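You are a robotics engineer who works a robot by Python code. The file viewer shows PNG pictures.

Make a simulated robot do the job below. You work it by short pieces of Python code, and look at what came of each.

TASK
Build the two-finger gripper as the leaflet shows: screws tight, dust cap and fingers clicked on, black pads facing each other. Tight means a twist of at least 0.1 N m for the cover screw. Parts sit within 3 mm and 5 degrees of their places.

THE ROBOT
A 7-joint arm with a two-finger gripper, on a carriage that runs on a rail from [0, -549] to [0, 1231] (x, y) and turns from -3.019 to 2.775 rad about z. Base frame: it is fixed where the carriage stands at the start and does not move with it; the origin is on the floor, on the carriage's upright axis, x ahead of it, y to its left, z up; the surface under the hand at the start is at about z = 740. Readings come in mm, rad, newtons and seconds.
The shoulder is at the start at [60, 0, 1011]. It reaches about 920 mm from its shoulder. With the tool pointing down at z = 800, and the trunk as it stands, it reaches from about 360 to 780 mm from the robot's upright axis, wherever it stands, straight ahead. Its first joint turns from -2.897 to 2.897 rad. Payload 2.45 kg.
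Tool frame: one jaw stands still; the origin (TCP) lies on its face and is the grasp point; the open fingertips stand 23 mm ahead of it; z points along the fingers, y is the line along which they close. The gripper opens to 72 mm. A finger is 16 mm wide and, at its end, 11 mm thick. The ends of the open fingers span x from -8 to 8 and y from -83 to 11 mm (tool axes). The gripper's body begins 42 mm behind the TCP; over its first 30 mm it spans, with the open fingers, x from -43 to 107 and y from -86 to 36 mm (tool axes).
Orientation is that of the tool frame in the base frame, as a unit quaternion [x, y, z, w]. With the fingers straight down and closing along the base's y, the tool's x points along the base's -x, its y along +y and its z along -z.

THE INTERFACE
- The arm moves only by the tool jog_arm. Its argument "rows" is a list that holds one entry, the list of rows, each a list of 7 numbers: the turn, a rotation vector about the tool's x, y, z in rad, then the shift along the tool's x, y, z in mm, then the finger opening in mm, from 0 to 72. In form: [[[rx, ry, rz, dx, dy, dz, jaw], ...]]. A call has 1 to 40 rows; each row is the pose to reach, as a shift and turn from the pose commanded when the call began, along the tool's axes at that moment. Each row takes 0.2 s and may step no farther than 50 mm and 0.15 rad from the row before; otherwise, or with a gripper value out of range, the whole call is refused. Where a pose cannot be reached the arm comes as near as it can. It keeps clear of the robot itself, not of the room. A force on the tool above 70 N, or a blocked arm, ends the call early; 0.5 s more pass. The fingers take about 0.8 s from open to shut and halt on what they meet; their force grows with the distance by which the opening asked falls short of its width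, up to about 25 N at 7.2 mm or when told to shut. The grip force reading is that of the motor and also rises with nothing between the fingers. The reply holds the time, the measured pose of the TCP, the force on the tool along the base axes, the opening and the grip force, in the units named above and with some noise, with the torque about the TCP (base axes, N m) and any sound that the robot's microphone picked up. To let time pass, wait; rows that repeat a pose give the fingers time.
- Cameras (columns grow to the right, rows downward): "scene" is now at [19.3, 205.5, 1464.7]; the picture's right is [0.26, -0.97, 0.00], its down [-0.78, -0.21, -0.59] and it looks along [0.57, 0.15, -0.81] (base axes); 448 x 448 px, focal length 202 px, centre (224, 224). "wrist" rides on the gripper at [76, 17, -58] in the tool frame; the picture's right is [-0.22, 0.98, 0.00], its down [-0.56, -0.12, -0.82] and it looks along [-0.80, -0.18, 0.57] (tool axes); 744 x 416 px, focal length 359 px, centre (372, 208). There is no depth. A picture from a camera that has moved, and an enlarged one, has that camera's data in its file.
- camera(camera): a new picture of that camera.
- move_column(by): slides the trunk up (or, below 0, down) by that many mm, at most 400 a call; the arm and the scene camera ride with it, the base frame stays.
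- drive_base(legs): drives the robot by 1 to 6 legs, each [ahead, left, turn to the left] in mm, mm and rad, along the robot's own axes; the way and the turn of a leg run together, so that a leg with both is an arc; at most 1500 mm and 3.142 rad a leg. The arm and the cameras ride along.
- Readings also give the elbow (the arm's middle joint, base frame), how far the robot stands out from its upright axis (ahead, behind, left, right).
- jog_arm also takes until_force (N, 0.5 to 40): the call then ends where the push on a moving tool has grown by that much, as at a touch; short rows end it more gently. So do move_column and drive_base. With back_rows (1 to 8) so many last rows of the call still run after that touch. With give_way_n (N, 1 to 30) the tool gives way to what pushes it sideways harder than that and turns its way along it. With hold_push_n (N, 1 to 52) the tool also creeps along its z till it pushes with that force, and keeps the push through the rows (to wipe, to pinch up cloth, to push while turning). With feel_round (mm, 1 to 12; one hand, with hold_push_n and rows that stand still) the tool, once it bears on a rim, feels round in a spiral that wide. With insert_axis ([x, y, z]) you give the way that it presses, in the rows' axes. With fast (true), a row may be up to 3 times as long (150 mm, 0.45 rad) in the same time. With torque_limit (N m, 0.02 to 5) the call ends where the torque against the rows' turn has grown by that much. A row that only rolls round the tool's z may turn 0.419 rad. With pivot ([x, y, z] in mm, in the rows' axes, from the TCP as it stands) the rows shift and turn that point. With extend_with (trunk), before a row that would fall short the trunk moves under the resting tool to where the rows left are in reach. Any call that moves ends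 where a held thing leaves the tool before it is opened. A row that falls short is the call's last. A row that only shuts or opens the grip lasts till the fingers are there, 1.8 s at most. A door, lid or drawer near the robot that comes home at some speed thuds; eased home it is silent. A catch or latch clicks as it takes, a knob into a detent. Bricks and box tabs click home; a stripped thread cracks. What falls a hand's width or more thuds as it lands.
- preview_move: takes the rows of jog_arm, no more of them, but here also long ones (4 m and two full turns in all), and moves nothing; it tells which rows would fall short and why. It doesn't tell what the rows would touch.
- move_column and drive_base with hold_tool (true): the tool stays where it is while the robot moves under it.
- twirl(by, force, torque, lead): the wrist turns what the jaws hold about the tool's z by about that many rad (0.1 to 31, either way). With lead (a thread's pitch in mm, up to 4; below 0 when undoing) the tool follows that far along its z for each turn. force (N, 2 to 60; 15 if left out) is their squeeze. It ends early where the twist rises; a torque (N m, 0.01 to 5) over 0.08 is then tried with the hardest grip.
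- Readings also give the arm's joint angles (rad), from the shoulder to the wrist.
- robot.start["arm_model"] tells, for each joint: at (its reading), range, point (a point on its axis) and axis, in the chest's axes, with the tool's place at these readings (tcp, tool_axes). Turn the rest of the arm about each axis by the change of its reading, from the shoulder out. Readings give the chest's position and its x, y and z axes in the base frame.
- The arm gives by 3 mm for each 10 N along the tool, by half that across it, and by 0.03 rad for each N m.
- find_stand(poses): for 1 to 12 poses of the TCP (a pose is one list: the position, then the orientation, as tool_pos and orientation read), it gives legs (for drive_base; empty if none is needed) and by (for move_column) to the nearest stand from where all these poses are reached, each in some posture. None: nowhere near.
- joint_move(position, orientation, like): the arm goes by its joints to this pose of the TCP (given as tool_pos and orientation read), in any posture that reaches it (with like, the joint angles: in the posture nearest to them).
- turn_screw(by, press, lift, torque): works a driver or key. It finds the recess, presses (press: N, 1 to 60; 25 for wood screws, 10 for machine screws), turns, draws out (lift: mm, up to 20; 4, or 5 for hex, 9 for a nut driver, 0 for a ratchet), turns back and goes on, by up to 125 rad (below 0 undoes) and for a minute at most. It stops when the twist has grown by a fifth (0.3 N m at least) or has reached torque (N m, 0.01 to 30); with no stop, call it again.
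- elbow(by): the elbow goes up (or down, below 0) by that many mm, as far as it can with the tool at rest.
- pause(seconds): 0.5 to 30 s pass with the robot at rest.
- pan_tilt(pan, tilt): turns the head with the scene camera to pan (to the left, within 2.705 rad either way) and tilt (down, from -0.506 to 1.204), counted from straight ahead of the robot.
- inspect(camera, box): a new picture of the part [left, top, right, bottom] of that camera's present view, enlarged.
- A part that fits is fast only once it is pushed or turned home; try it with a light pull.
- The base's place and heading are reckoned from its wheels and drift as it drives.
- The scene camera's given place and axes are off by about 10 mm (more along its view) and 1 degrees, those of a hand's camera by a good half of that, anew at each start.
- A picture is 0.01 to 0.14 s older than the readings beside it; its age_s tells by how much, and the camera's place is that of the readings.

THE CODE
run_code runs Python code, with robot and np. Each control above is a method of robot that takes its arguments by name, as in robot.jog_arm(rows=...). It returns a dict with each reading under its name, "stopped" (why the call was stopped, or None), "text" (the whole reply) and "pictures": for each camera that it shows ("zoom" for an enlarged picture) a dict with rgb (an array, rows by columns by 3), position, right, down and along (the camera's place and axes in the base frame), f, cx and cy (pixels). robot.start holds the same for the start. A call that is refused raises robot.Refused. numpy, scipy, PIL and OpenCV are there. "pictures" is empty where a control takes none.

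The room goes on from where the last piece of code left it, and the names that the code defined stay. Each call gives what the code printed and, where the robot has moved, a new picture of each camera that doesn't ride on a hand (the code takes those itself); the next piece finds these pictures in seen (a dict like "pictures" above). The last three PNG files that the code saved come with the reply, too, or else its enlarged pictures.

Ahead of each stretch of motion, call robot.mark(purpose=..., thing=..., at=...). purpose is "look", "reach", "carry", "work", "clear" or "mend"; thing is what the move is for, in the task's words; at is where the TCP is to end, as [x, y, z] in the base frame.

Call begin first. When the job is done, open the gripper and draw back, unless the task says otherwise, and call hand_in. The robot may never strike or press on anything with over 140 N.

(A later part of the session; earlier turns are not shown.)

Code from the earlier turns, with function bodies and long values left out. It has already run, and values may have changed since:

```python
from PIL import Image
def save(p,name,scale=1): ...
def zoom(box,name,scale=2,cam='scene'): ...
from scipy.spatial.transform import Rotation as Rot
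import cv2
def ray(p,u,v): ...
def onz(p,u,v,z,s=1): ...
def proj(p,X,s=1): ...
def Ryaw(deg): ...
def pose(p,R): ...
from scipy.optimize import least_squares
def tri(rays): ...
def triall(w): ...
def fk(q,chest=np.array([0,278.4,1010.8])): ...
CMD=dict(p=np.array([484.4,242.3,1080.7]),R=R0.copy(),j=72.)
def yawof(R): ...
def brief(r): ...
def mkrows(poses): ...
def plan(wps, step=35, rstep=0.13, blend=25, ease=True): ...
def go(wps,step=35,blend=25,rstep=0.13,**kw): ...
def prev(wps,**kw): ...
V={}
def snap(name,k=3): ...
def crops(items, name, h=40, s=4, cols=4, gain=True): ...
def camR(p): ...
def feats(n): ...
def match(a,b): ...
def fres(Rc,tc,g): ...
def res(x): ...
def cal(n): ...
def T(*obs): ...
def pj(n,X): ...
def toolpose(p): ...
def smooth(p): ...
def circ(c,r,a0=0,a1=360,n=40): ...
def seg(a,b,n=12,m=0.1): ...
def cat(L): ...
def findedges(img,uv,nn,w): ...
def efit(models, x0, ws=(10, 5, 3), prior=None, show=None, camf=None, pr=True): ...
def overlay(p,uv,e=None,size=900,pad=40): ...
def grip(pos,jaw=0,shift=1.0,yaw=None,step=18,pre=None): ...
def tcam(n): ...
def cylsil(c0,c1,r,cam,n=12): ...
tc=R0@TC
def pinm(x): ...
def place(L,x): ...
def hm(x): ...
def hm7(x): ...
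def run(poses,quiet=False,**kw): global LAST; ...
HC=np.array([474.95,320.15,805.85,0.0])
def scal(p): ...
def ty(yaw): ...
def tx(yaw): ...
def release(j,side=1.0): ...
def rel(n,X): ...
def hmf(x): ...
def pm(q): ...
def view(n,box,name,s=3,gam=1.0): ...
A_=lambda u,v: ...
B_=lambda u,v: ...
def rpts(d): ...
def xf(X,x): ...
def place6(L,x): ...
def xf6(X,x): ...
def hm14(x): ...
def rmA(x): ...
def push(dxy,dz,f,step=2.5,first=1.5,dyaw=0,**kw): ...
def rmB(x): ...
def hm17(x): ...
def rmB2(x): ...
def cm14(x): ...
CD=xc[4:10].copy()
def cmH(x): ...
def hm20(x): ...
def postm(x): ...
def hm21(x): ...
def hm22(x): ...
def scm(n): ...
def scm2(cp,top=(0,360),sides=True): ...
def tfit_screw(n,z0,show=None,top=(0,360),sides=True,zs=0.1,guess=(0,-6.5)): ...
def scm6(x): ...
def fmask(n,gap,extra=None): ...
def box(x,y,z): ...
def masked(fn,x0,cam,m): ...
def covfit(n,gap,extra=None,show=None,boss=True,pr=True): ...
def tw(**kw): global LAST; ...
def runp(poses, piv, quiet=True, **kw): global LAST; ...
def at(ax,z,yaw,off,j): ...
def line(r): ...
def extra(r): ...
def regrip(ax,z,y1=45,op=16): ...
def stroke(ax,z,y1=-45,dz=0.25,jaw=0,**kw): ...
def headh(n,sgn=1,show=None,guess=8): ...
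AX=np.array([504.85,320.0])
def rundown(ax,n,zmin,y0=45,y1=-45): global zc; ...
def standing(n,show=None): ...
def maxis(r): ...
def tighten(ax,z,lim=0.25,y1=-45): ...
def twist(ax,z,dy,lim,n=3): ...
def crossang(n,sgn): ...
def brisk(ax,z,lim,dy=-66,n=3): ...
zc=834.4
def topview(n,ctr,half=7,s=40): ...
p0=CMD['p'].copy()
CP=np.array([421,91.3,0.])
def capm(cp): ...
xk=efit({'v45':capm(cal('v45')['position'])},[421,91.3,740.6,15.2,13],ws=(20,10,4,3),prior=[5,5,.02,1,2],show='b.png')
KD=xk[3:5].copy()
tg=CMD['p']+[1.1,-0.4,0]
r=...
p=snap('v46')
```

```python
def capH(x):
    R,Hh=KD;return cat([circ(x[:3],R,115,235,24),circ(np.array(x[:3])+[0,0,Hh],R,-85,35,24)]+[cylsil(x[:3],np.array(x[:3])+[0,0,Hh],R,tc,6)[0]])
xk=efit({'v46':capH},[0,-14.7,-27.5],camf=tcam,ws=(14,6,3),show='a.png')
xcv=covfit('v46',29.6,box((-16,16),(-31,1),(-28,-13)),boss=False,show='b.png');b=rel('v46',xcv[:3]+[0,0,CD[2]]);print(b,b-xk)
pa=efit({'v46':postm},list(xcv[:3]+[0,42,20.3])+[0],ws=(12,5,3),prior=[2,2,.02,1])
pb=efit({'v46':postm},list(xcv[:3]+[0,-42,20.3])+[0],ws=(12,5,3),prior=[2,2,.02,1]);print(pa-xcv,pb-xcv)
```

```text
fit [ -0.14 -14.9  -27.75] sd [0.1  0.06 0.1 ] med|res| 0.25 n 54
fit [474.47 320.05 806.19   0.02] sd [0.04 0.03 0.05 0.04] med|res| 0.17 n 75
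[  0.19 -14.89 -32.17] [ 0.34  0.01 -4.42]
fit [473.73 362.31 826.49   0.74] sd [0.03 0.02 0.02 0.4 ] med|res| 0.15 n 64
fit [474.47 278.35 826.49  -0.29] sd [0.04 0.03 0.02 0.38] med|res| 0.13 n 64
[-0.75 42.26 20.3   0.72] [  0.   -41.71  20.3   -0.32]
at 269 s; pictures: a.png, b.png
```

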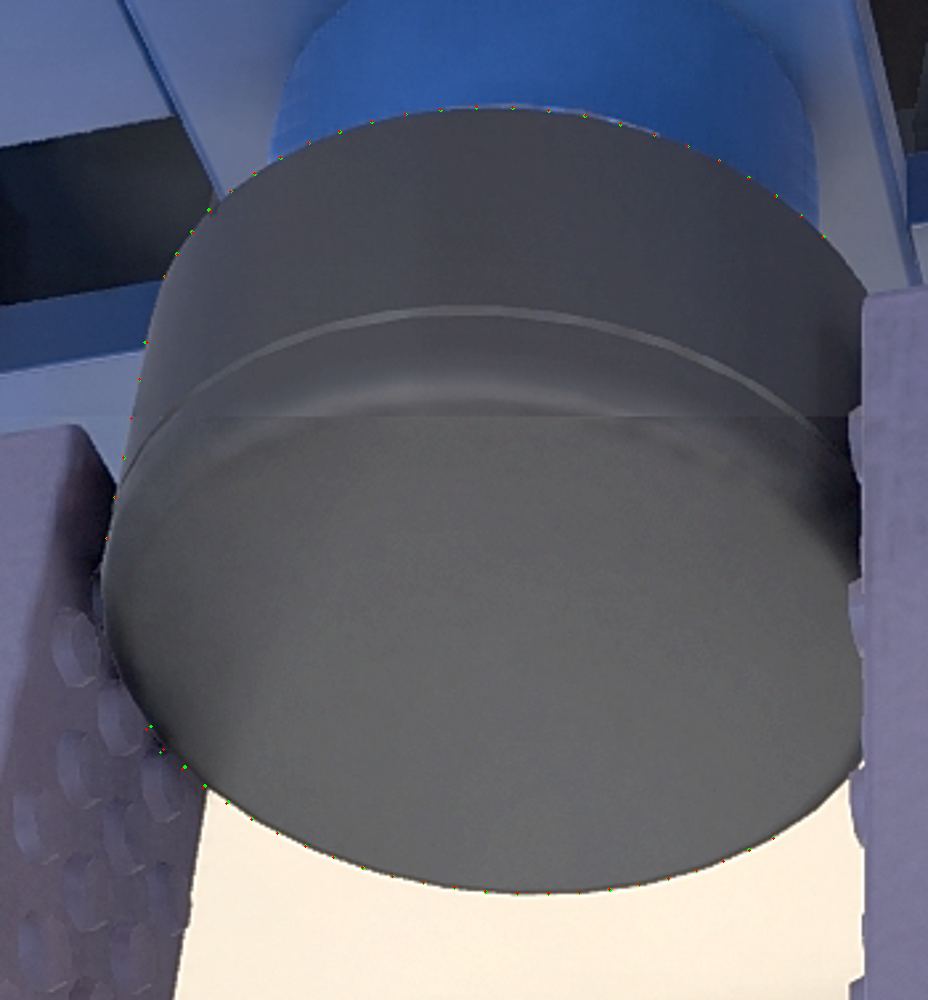

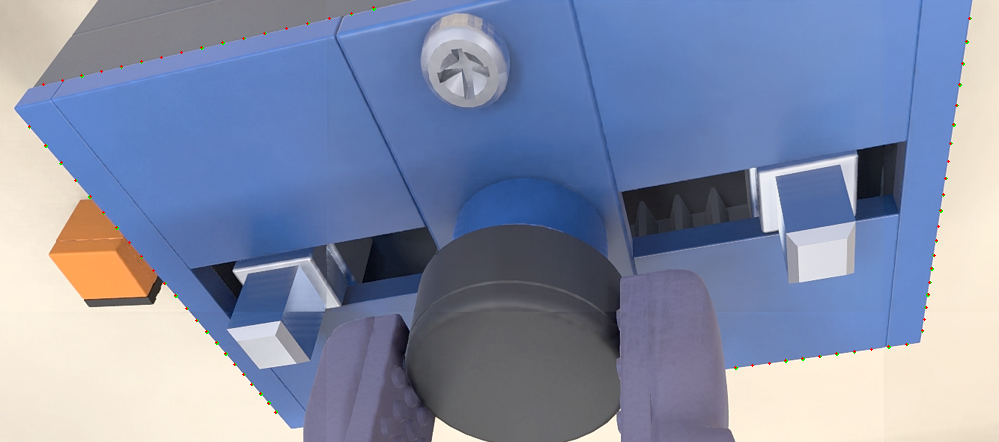

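```python
PA=pa-xcv;PB=pb-xcv
robot.mark(purpose='work',thing='dust cap',at=[475.2,334.8,838.8])
r=push((0.3,0),23,20,step=2.5,first=2)
p=snap('v47');save(p,'a.png',2/3)
xk=efit({'v47':capH},xk,camf=tcam,ws=(14,6,3))
xcv=covfit('v47',29.6,box((-16,16),(-31,1),(-28,-13)),boss=False);b=rel('v47',xcv[:3]+[0,0,CD[0]]);print('cap bottom from cover top',xk-b)
```

```text
t 271.9 pos [475.4 335.3 839.8] cmd [475.25 334.75 831.  ] fk [474.32 334.18 838.78] yaw -0.00 tilt [ 0.34 -0.11] F [-0.1, 1.0, 0.0] M [-0.01, 0.03, 0.0] gap 29.6 24.7 q [-0.148, 0.641, -0.017, 2.161, -0.072, 0.389, 0.01] trunk -494.0
   >> joints allow a turn about the tool's z of: [5.236, -3.84]
   >> heard: snap
   >> stopped in row 10: the force on the tool changed by as much as was asked; the commanded pose now lies on the row's line, as far along as the tool got
resync [475.25 334.75 839.12]
fit [ -0.22 -14.85 -27.69] sd [0.09 0.06 0.11] med|res| 0.24 n 54
fit [474.51 320.05 806.33  -0.01] sd [0.04 0.02 0.04 0.04] med|res| 0.20 n 88
cap bottom from cover top [ 0.08 -0.18  0.66]
at 272 s; pictures: scene, a.png
```

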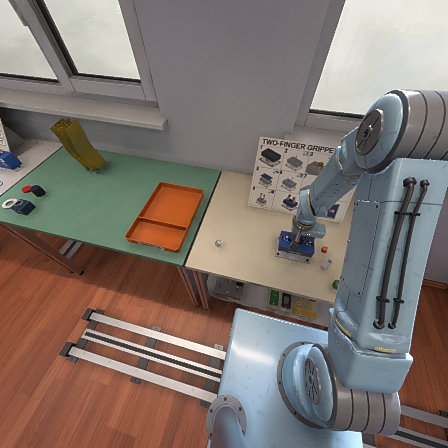

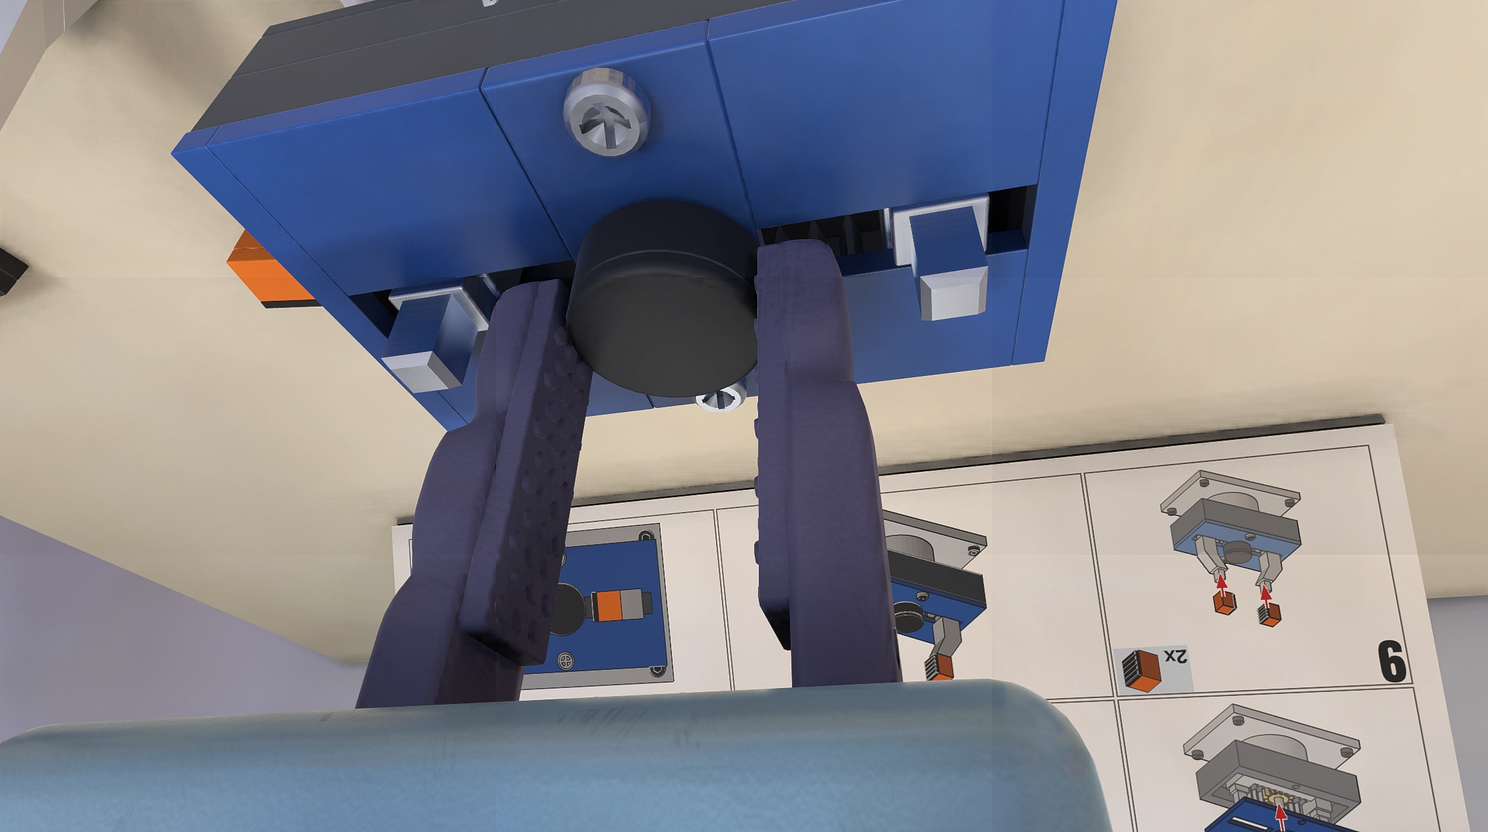

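```python
def pull(dz=1.5):
    r=run([(CMD['p']+[0,0,dz],CMD['R'],CMD['j'])],quiet=True);print('pull',line(r),extra(r));return r
r=pull()
view('v45',[1860,30,2232,720],'a.png',1.5)
view('v11',[50,10,400,440],'b.png',2.4)
view('v13',[1870,170,2232,600],'c.png',2.4)
```

```text
pull t272.3 z839.9 F[-0.5, -0.1, -2.6] Mz0.02 gap29.6 []
at 272 s; pictures: scene, a.png, b.png, c.png
```

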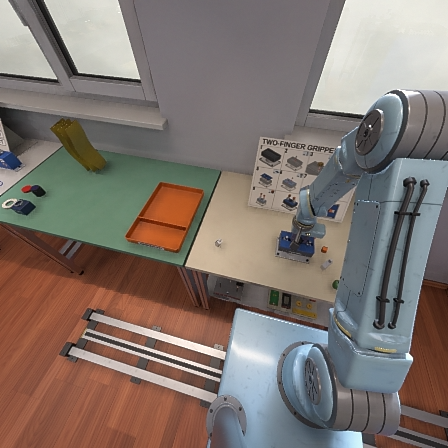

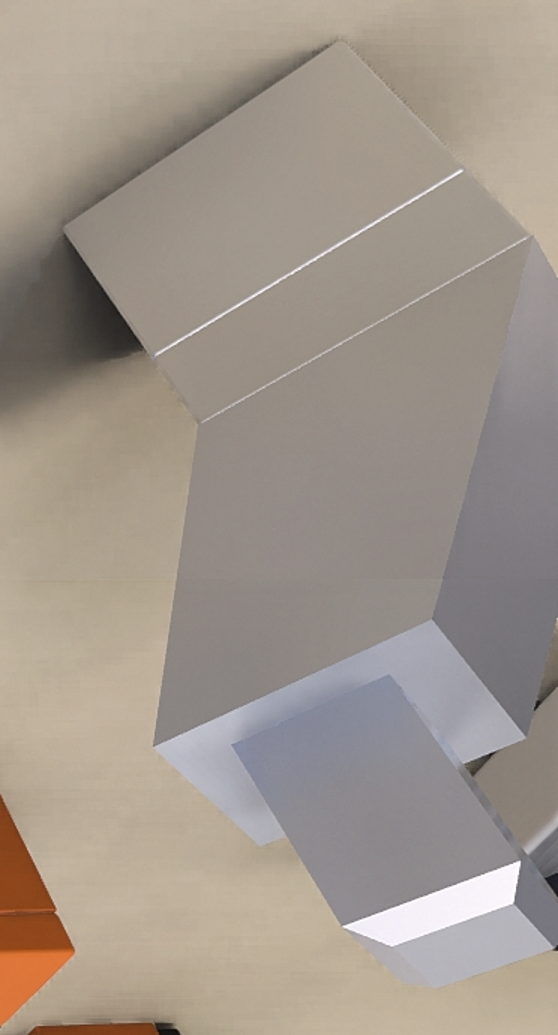

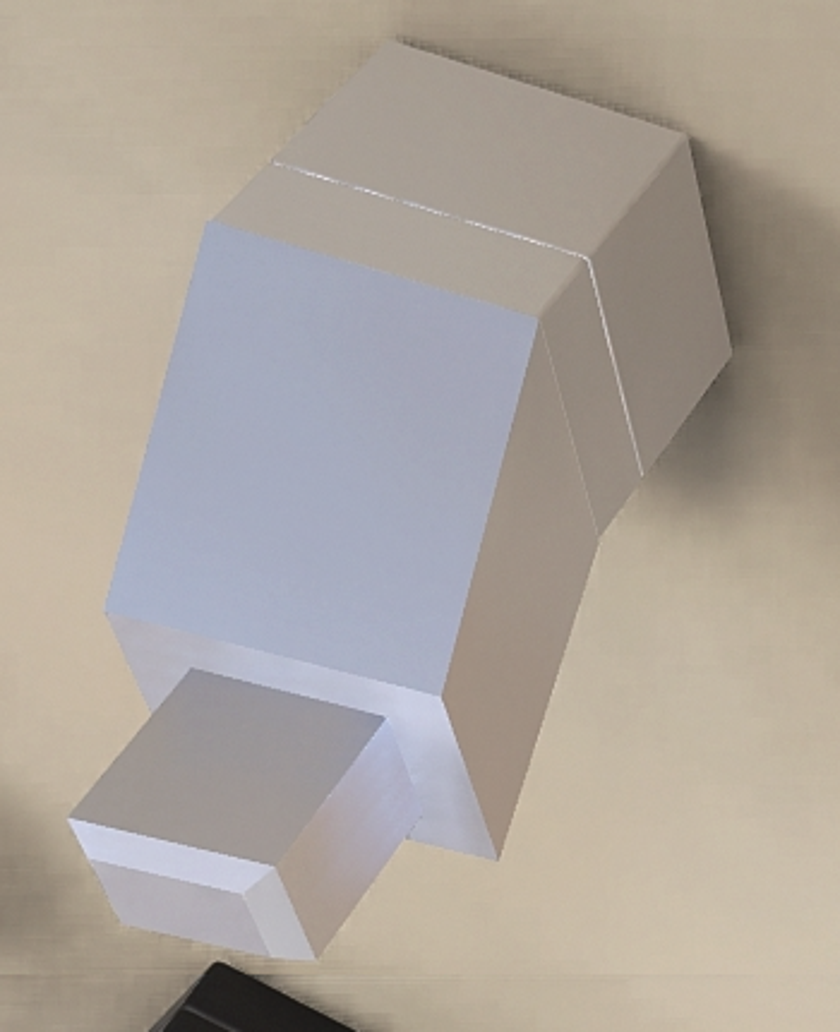

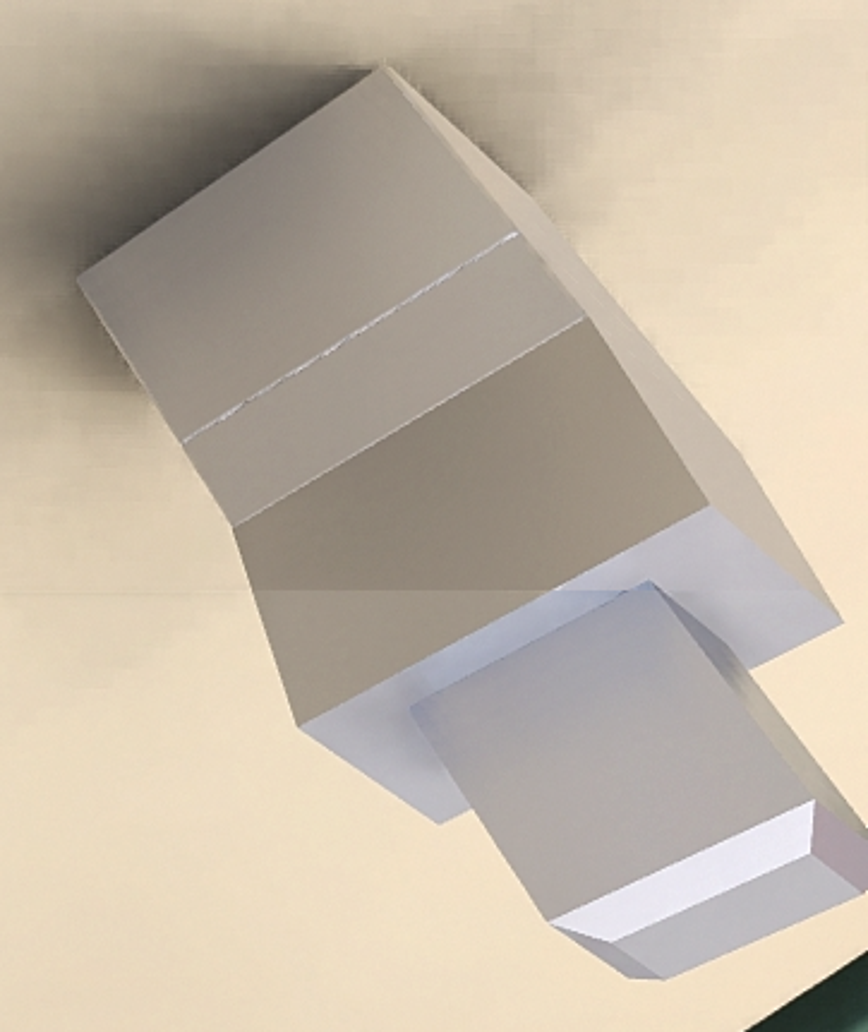

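```python
def fp(d,lv,sx,sy):
    a,b,h1,o,at_,h2,tx_,ty_,h3,ch,h4=d
    return [(sx*a,sy*b,0),(sx*a,sy*b,h1),(o+sx*at_,sy*b,h2),(o+sx*tx_,sy*ty_,h2),(o+sx*tx_,sy*ty_,h3),(o+sx*(tx_-ch),sy*(ty_-ch),h4)][lv]
O11=[(0,-1,-1,392,39),(0,-1,1,689,134),(0,1,1,733,353),(1,-1,-1,207,222),(1,-1,1,539,318),(1,1,1,599,539),(2,-1,-1,105,611),(2,-1,1,442,696),(2,1,1,498,861),(3,-1,-1,191,668),(3,-1,1,386,716),(4,-1,-1,67,819),(4,-1,1,275,867),(4,1,1,318,961),(5,-1,-1,90,859),(5,-1,1,244,893),(5,1,1,270,955),(5,1,-1,123,923)]
O45=[(0,-1,-1,341,39),(0,1,-1,62,230),(1,-1,-1,532,235),(1,1,-1,199,423),(2,-1,-1,433,620),(2,1,-1,154,745),(2,-1,1,526,737),(2,1,1,261,845),(3,-1,-1,389,674),(3,1,-1,232,745),(4,-1,-1,520,861),(4,1,-1,342,927)]
O13=[(0,1,1,75,278),(0,1,-1,385,63),(1,1,1,232,526),(1,1,-1,586,318),(2,1,1,298,726),(2,1,-1,709,505),(2,-1,-1,844,622),(2,-1,1,440,824),(3,1,1,411,707),(3,1,-1,650,580),(4,1,1,547,922),(4,1,-1,815,799)]
def fr(n,O,off,sc,x,d): return (proj(cal(n),xf(np.array([fp(d,*o[:3]) for o in O]),x))-(np.array([o[3:] for o in O])/sc+off)).ravel()
def res(x):
    d=x[8:19];e=x[19:23]
    return np.r_[fr('v11',O11,(50,10),2.4,x[:4],d),fr('v45',O45,(1860,30),1.5,x[:4]+e,d),fr('v13',O13,(1870,170),2.4,x[4:8],d),(x[2]-740.5)/.4,(x[6]-740.2)/.3,e/0.6]
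s=least_squares(res,[425,205,740.5,-40,425,620,740.5,-140,8.4,8.4,20,12,6,44,3.5,4.5,55,1.2,57,0,0,0,0]);print(s.x,np.std(s.fun))
F2=s.x[:4].copy();F1=s.x[4:8].copy();FD=s.x[8:19].copy()
```

```text
[ 427.74  203.11  740.19  -48.43  424.91  617.69  740.44 -115.37    8.49    8.48   21.82   12.12    7.03   42.01    4.01    5.02   55.53    1.36
   56.91   -0.82    0.19    0.19   -0.04] 0.620207321463268
at 272 s; pictures: none, as the robot has not moved
```

```python
p0=CMD['p'].copy();tg=np.array([427.4,203.2,0])+ty(-48.4)*10.3
robot.mark(purpose='clear',thing='dust cap',at=list(p0+[0,0,26]))
r=run([(p0,CMD['R'],35)],quiet=True)
robot.mark(purpose='reach',thing='first finger',at=list(tg+[0,0,777]))
r=go([(p0+[0,1.5,3],None,None),(p0+[0,2,28],None,None),(tg+[5,12,862],-48.4,None),(tg+[0,0,810],-48.4,None)],blend=15,rstep=0.145)
p=snap('v48');save(p,'a.png',2/3)
def fingm(cp,x0,tilt=False,lvls=None):
    # edges of the finger that can be seen from cp
    R=Rot.from_euler('z',x0[3],degrees=True).as_matrix();c=R.T@(cp-np.array(x0[:3]));s=1 if c[0]>0 else -1;P=lambda *a:fp(FD,*a)
    L=[seg(P(0,s,-1),P(0,s,1)),seg(P(0,s,-1),P(1,s,-1)),seg(P(0,s,1),P(1,s,1)),seg(P(1,s,-1),P(2,s,-1)),seg(P(1,s,1),P(2,s,1)),seg(P(1,s,-1),P(1,s,1)),seg(P(2,s,-1),P(2,s,1)),seg(P(2,-1,-1),P(2,1,-1)),seg(P(2,-1,1),P(2,1,1)),seg(P(4,s,-1),P(4,s,1),8),seg(P(5,s,-1),P(5,s,1),8),seg(P(3,s,-1),P(4,s,-1),8),seg(P(3,s,1),P(4,s,1),8)]
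    if lvls is not None: L=[L[i] for i in lvls]
    return (lambda x:place6(L,x)) if tilt else (lambda x:place(L,x))
x0=[427.4,203.2,740.4,-48.4]
xf2=efit({'v48':fingm(cal('v48')['position'],x0)},x0,ws=(14,7,3,2),show='b.png');print(rel('v48',xf2),yawof(toolpose(V['v48'])[1]))
```

```text
t 275.6 pos [434.7 210.6 810.9] cmd [435.1  210.04 810.  ] fk [434.79 209.24 809.27] yaw -48.41 tilt [0.05 0.1 ] F [-0.1, -0.2, -0.3] M [0.0, 0.01, -0.01] gap 34.3 0.2 q [0.105, 0.681, -0.096, 2.281, 0.276, 0.22, 0.284] trunk -494.0
   >> joints allow a turn about the tool's z of: [4.014, -4.712]
fit [427.25 202.67 740.24 -48.72] sd [0.04 0.07 0.1  0.13] med|res| 0.37 n 135
[ -0.02 -10.75 -69.61] -48.37637263603036
at 276 s; pictures: scene, a.png, b.png
```

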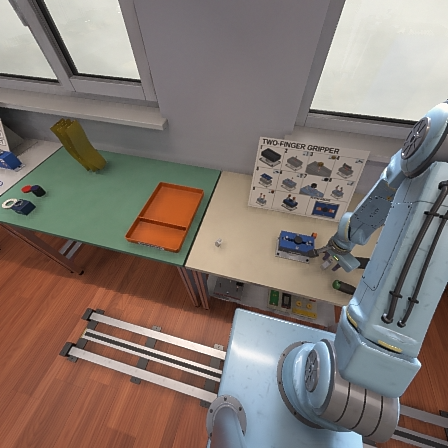

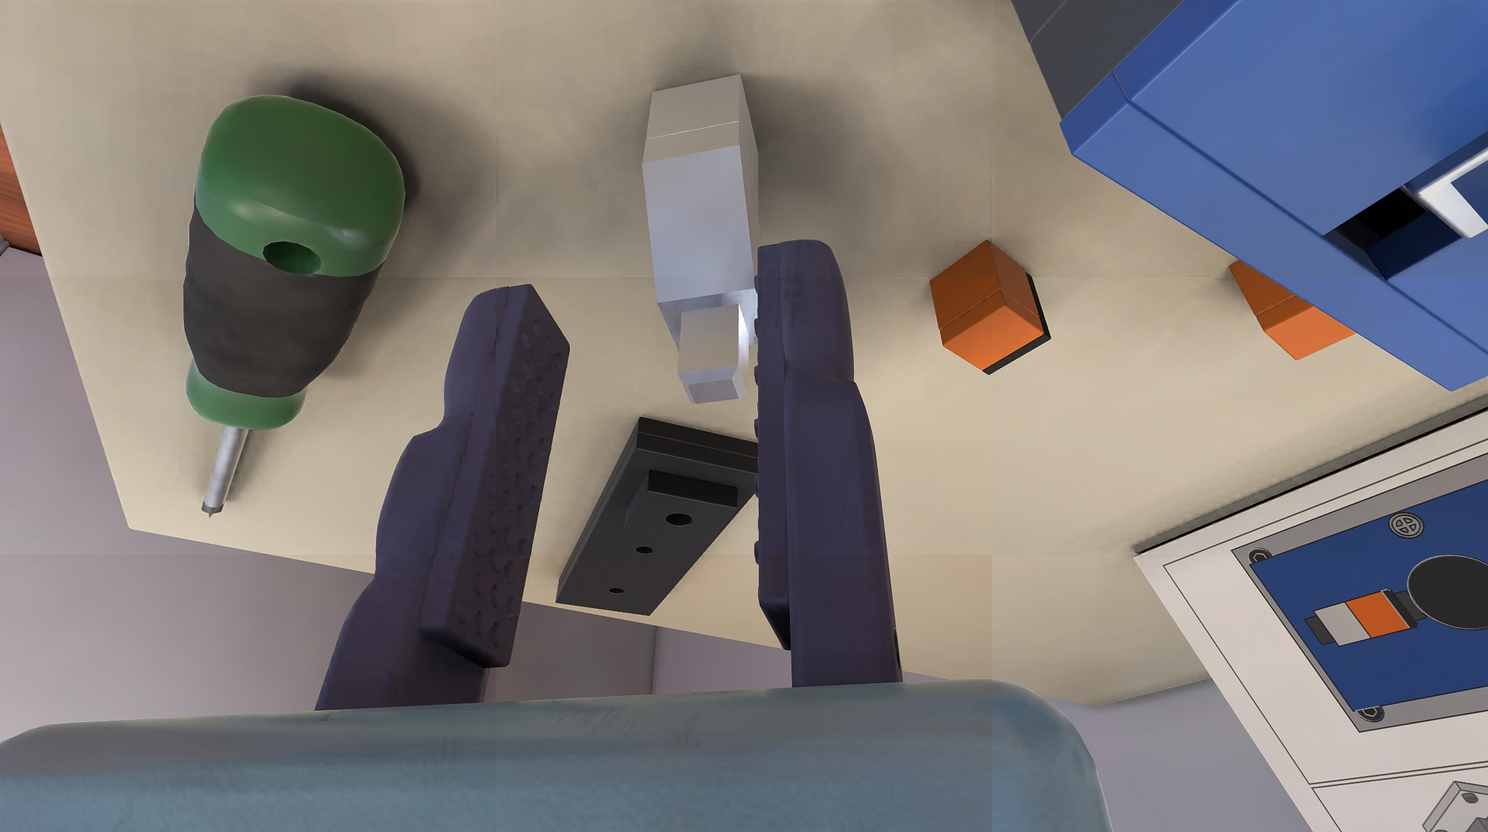

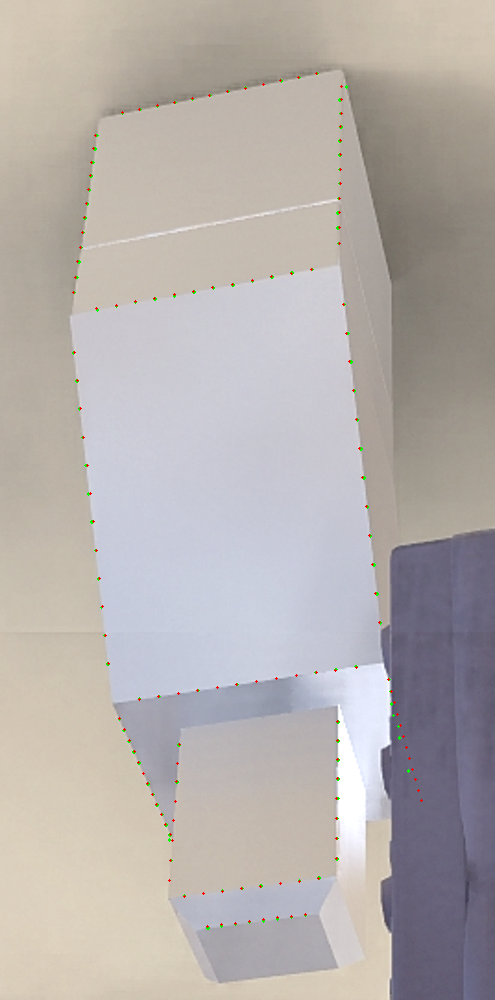

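```python
tg=CMD['p']+ty(-48.4)*-0.7+tx(-48.4)*0.5;tg[2]=776.5
r=grip(tg,shift=1.45,yaw=-48.7)
if 15<r['finger_gap']<18.5:
    th=np.array([474.75,278.35,0])+ty(90)*8.3+tx(90)*0.5
    robot.mark(purpose='carry',thing='first finger',at=list(th+[0,0,848.5]))
    w=[(tg+[0,0,25],None,None),(tg*[1,1,0]+[5,15,875],20,None),(th+[-3,-6,880],84,None),(th+[0,0,867],89.8,None)]
    prev(w,blend=18,rstep=0.145)
    r=go(w,blend=18,rstep=0.145)
p=snap('v49');save(p,'a.png',2/3)
```

```text
t 277.4 pos [434.7 208.2 776.6] cmd [433.82 208.24 776.5 ] fk [434.18 208.1  775.46] yaw -48.26 tilt [0. 0.] F [-0.1, -0.1, 0.7] M [0.01, 0.01, 0.05] gap 16.2 25.4 q [0.148, 0.77, -0.047, 2.272, 0.309, 0.12, 0.293] trunk -494.0
   >> joints allow a turn about the tool's z of: [3.84, -4.712]
every row is in reach
t 281.9 pos [465.7 278.6 866.7] cmd [466.45 278.85 867.  ] fk [466.96 278.93 866.47] yaw 89.92 tilt [ 0.08 -0.08] F [0.8, 0.1, 0.0] M [0.01, 0.01, 0.0] gap 16.2 24.5 q [0.312, 0.597, 0.396, 2.192, -0.658, 0.511, -1.192] trunk -494.0
   >> joints allow a turn about the tool's z of: [6.283, -2.269]
at 282 s; pictures: scene, a.png
```

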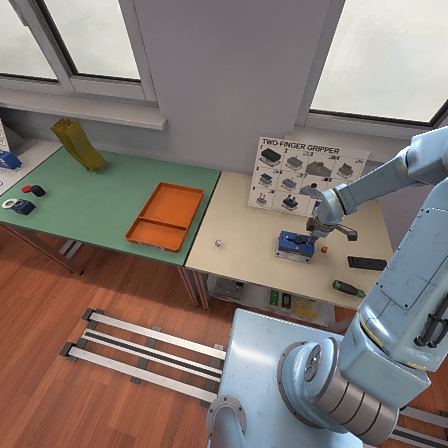

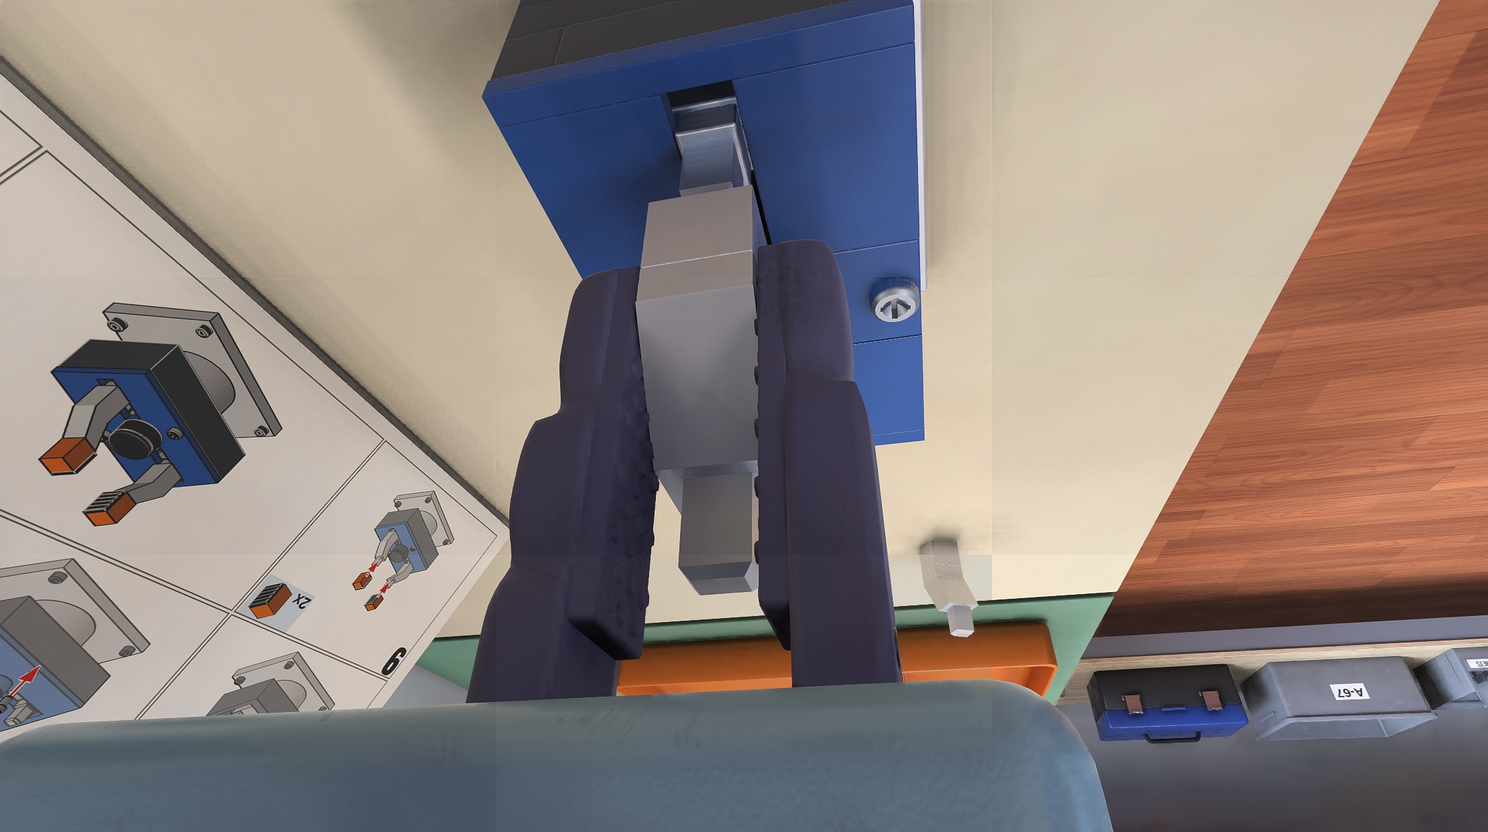

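```python
def heldfinger(n,x0,show=None):
    return efit({n:fingm(tc,x0,True,[0,1,2,5,6,9,10,11,12])},x0,camf=tcam,ws=(12,6,3,2),show=show,prior=[3,3,3,1,1,1])
FB=box((-9,20),(-18,1),(-37,22))
xh=heldfinger('v49',[-0.5,-8.2,-36,0,0,0],'a.png')
xcv=covfit('v49',16.2,FB,boss=False,show='b.png');b=rel('v49',xcv[:3]+PB[:3]);print(b,b-xh[:3],xcv[3]+90-yawof(toolpose(V['v49'])[1]))
def postnear(x):
    px=4.5;return place([seg((-px,-px,-1.5),(-px,px,-1.5),8),seg((-px,px,-2),(-px,px,-12),8),seg((-px,-px,-2),(-px,-px,-12),8),seg((-px,-px,-14.06),(-px,px,-14.06),8)],list(x)+[0])
q=efit({'v49':postnear},b,camf=tcam,ws=(6,3),prior=[2,2,.02]);print(q-xh[:3])
```

```text
fit [ -0.74  -8.26 -35.62  -0.2   -0.05  -0.08] sd [0.06 0.07 0.08 0.27 0.13 0.15] med|res| 0.09 n 96
fit [474.37 319.48 806.33   0.02] sd [0.02 0.06 0.09 0.04] med|res| 0.18 n 84
[ -0.95  -8.15 -40.22] [-0.21  0.12 -4.59] 0.16261852055849602
fit [ -1.59  -8.43 -40.22] sd [0.05 0.04 0.02] med|res| 0.25 n 35
[-0.85 -0.17 -4.59]
at 282 s; pictures: a.png, b.png
```

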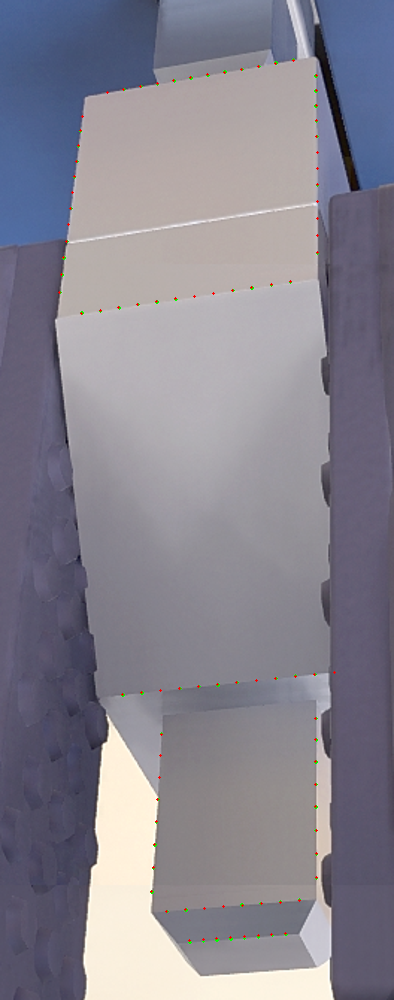

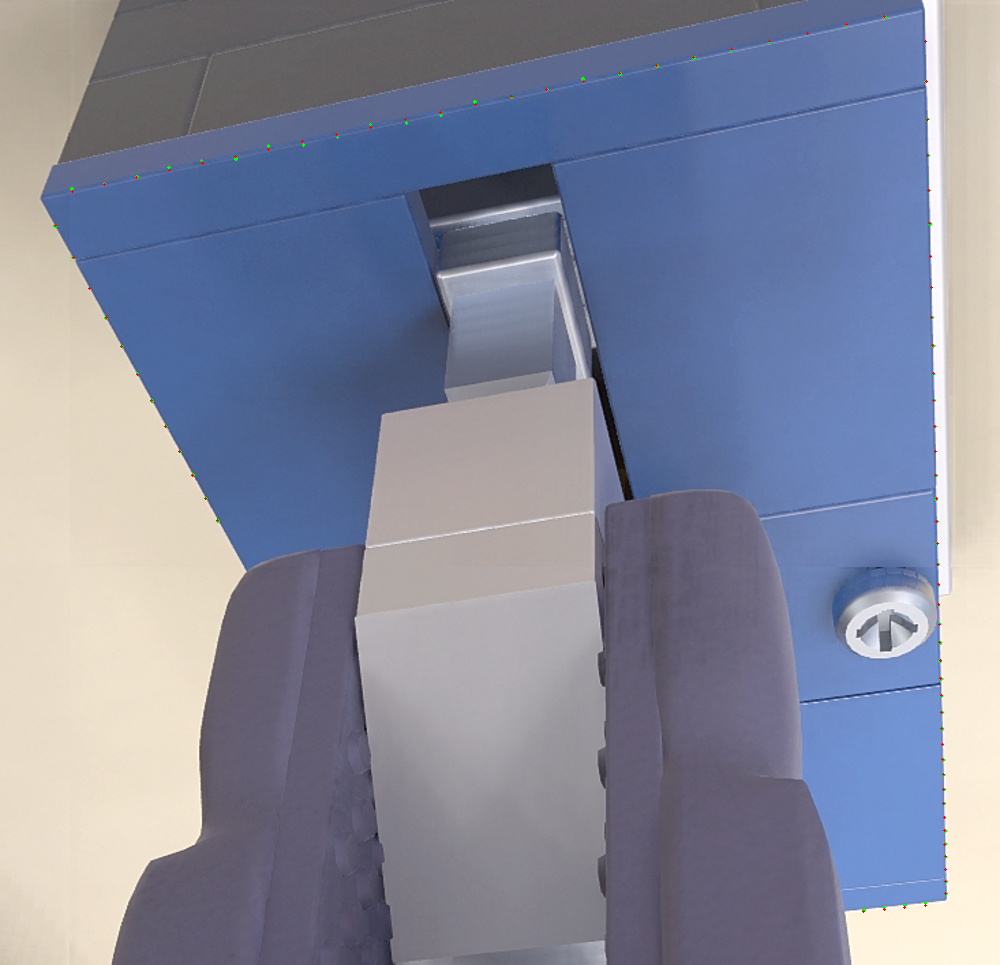

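```python
robot.mark(purpose='work',thing='first finger',at=list(CMD['p']*[1,1,0]+[0,-0.5,848.3]))
r=push(tx(90)*-0.5,26.5,20,step=2.5,first=2)
p=snap('v50');save(p,'a.png',2/3)
xh=heldfinger('v50',xh)
xcv=covfit('v50',16.2,FB,boss=False);b=rel('v50',xcv[:3]+[0,-42,0]);print('finger base from nominal/rim',xh[:3]-b)
```

```text
t 284.8 pos [466.8 277.4 847.6] cmd [466.45 278.35 840.5 ] fk [466.95 276.77 848.01] yaw 89.59 tilt [0.16 0.16] F [0.4, 0.0, 0.7] M [0.0, -0.07, -0.01] gap 16.2 25.3 q [0.283, 0.635, 0.353, 2.197, -0.679, 0.454, -1.147] trunk -494.0
   >> joints allow a turn about the tool's z of: [6.283, -2.269]
   >> heard: snap
   >> stopped in row 11: the force on the tool changed by as much as was asked; the commanded pose now lies on the row's line, as far along as the tool got
resync [466.45 278.35 847.87]
fit [ -0.66  -8.19 -35.62  -0.02   0.29  -0.13] sd [0.07 0.08 0.08 0.3  0.14 0.15] med|res| 0.20 n 98
fit [474.76 319.26 806.05  -0.02] sd [0.02 0.05 0.07 0.04] med|res| 0.20 n 83
finger base from nominal/rim [-1.18 -0.06  6.14]
at 285 s; pictures: scene, a.png
```

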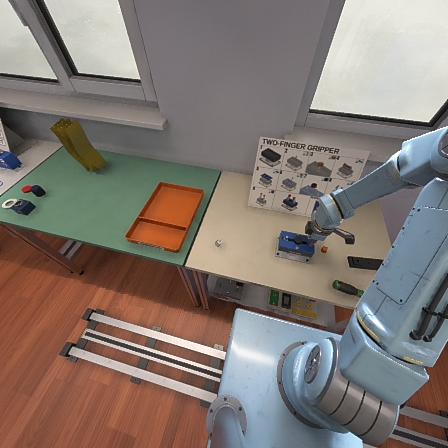

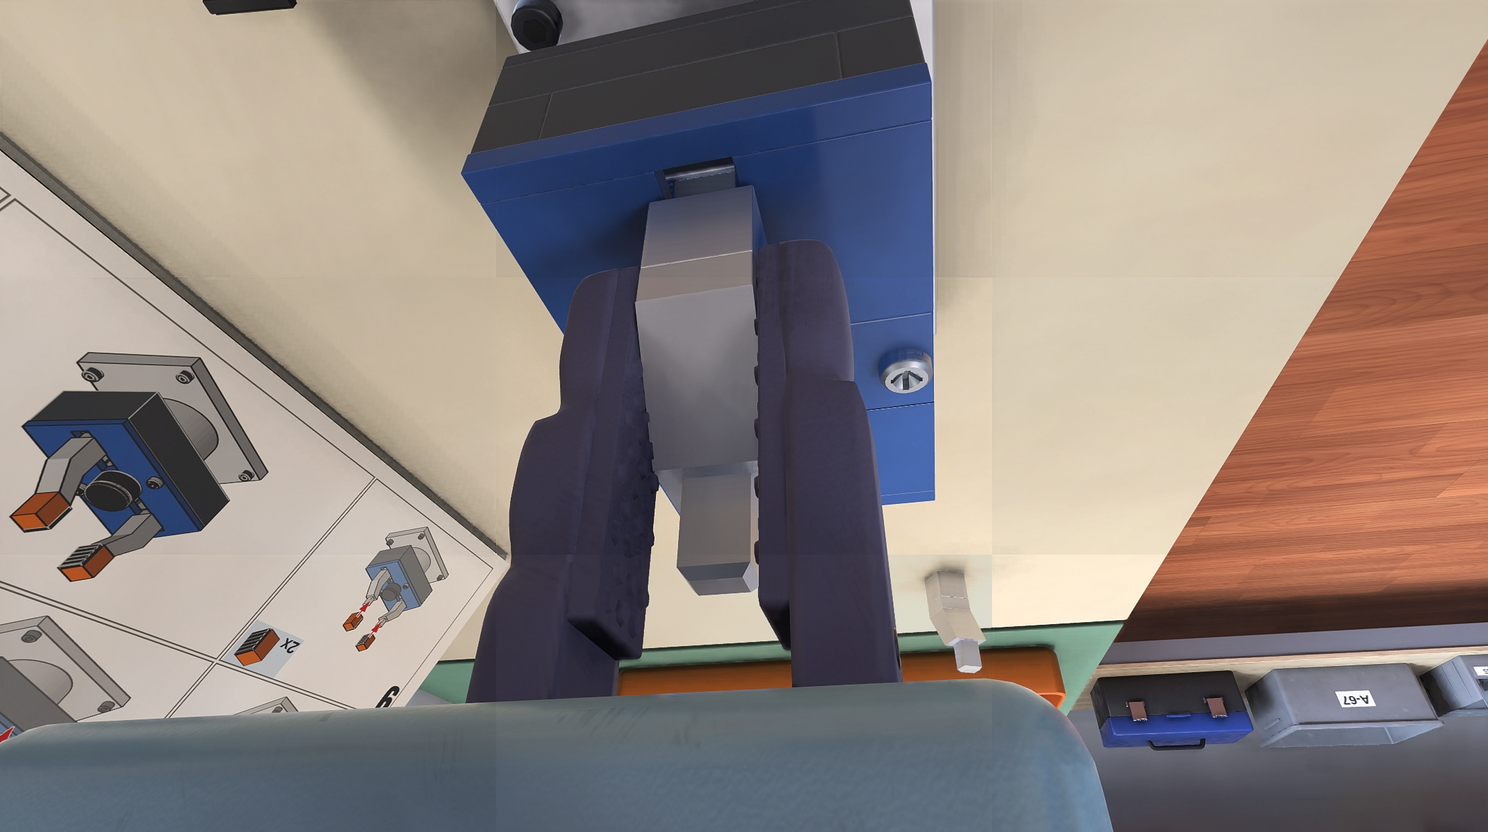

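```python
r=run([(CMD['p']+[0,1.1,0.2],CMD['R'],0),(CMD['p']+[0,1.1,2.2],CMD['R'],0)]);
p=snap('v51');xh=heldfinger('v51',xh)
xcv=covfit('v51',16.2,FB,boss=False);b=rel('v51',xcv[:3]+[0,-42,0]);print('finger base from nominal/rim',xh[:3]-b)
```

```text
t 285.5 pos [465.9 279.5 848.5] cmd [466.45 279.45 850.07] fk [466.1  278.52 848.12] yaw 89.68 tilt [0.08 0.08] F [0.2, 0.4, -4.1] M [0.01, -0.01, 0.01] gap 16.2 25.1 q [0.279, 0.634, 0.353, 2.199, -0.677, 0.454, -1.145] trunk -494.0
   >> joints allow a turn about the tool's z of: [6.283, -2.269]
fit [ -0.68  -8.16 -35.62   0.05   0.33  -0.09] sd [0.06 0.08 0.08 0.29 0.13 0.15] med|res| 0.15 n 97
fit [474.09 319.71 806.22  -0.  ] sd [0.02 0.05 0.07 0.04] med|res| 0.19 n 83
finger base from nominal/rim [0.15 0.08 6.64]
at 286 s; pictures: scene, 739_zoom.png, 740_zoom.png, 741_zoom.png
```

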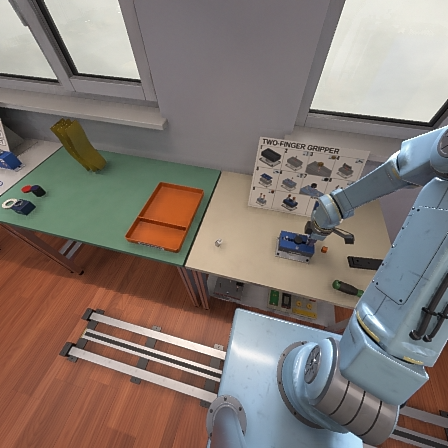

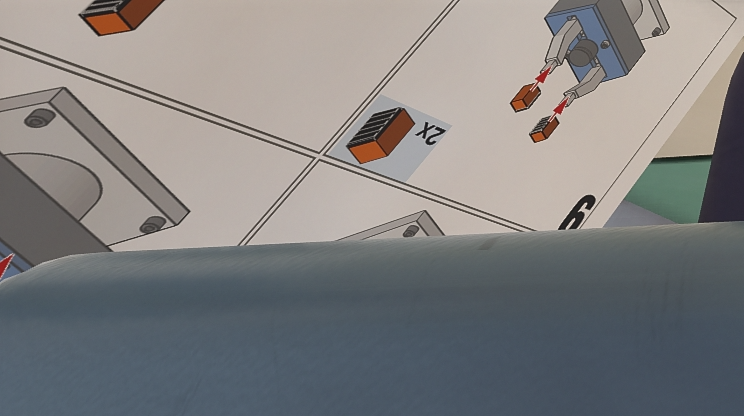

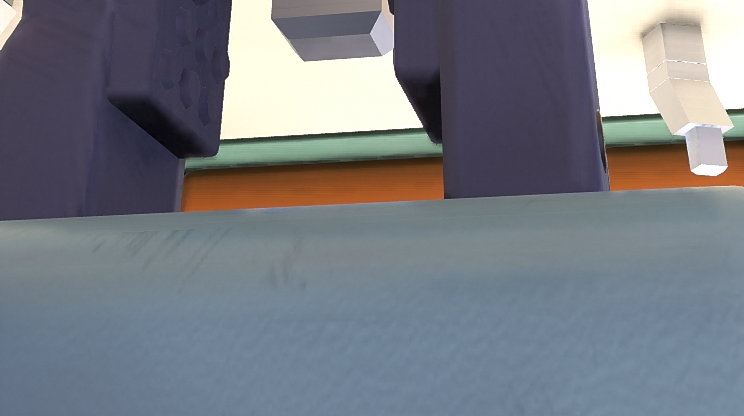

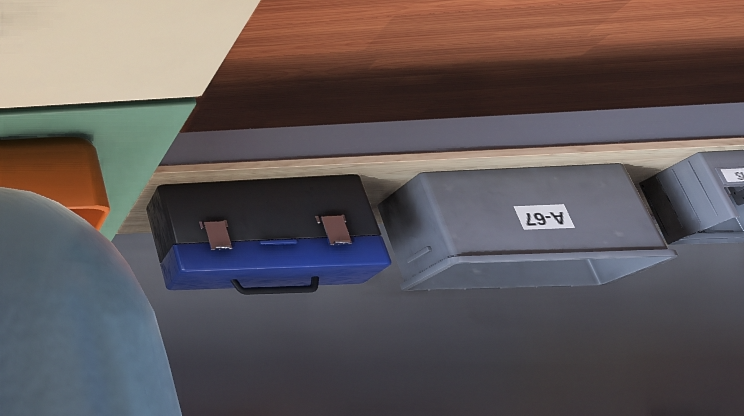

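```python
p0=CMD['p'].copy();tg=np.array([F1[0],F1[1],0])+ty(64.6)*10.3
robot.mark(purpose='clear',thing='first finger',at=list(p0+[-3,10,52]))
r=run([(p0,CMD['R'],30)],quiet=True)
robot.mark(purpose='reach',thing='second finger',at=list(tg+[0,0,776.5]))
r=go([(p0+[-2.5,0,3],None,None),(p0+[-5,0,56],None,None),(p0+[-8,70,56],88,None),(tg+[1,-12,850],64.6,None),(tg+[0,0,810],64.6,None)],blend=25,step=42)
p=snap('v52');save(p,'a.png',2/3)
x0=list(F1)
xf1=efit({'v52':fingm(cal('v52')['position'],x0)},x0,ws=(14,7,3,2),show='b.png');print(rel('v52',xf1),yawof(toolpose(V['v52'])[1]))
```

```text
t 288.9 pos [414.  622.7 808.8] cmd [415.6  622.11 810.  ] fk [414.43 621.87 808.3 ] yaw 64.52 tilt [-0.06  0.1 ] F [-0.5, -0.4, 0.8] M [0.01, 0.01, 0.06] gap 30.5 0.1 q [-0.6, 0.817, 0.234, 1.89, -0.513, 0.553, -0.171] trunk -494.0
   >> joints allow a turn about the tool's z of: [5.585, -3.316]
fit [ 424.68  616.83  740.36 -115.42] sd [0.08 0.06 0.12 0.15] med|res| 0.20 n 137
[ -0.37 -12.09 -68.05] 64.51839527236532
at 289 s; pictures: scene, a.png, b.png
```

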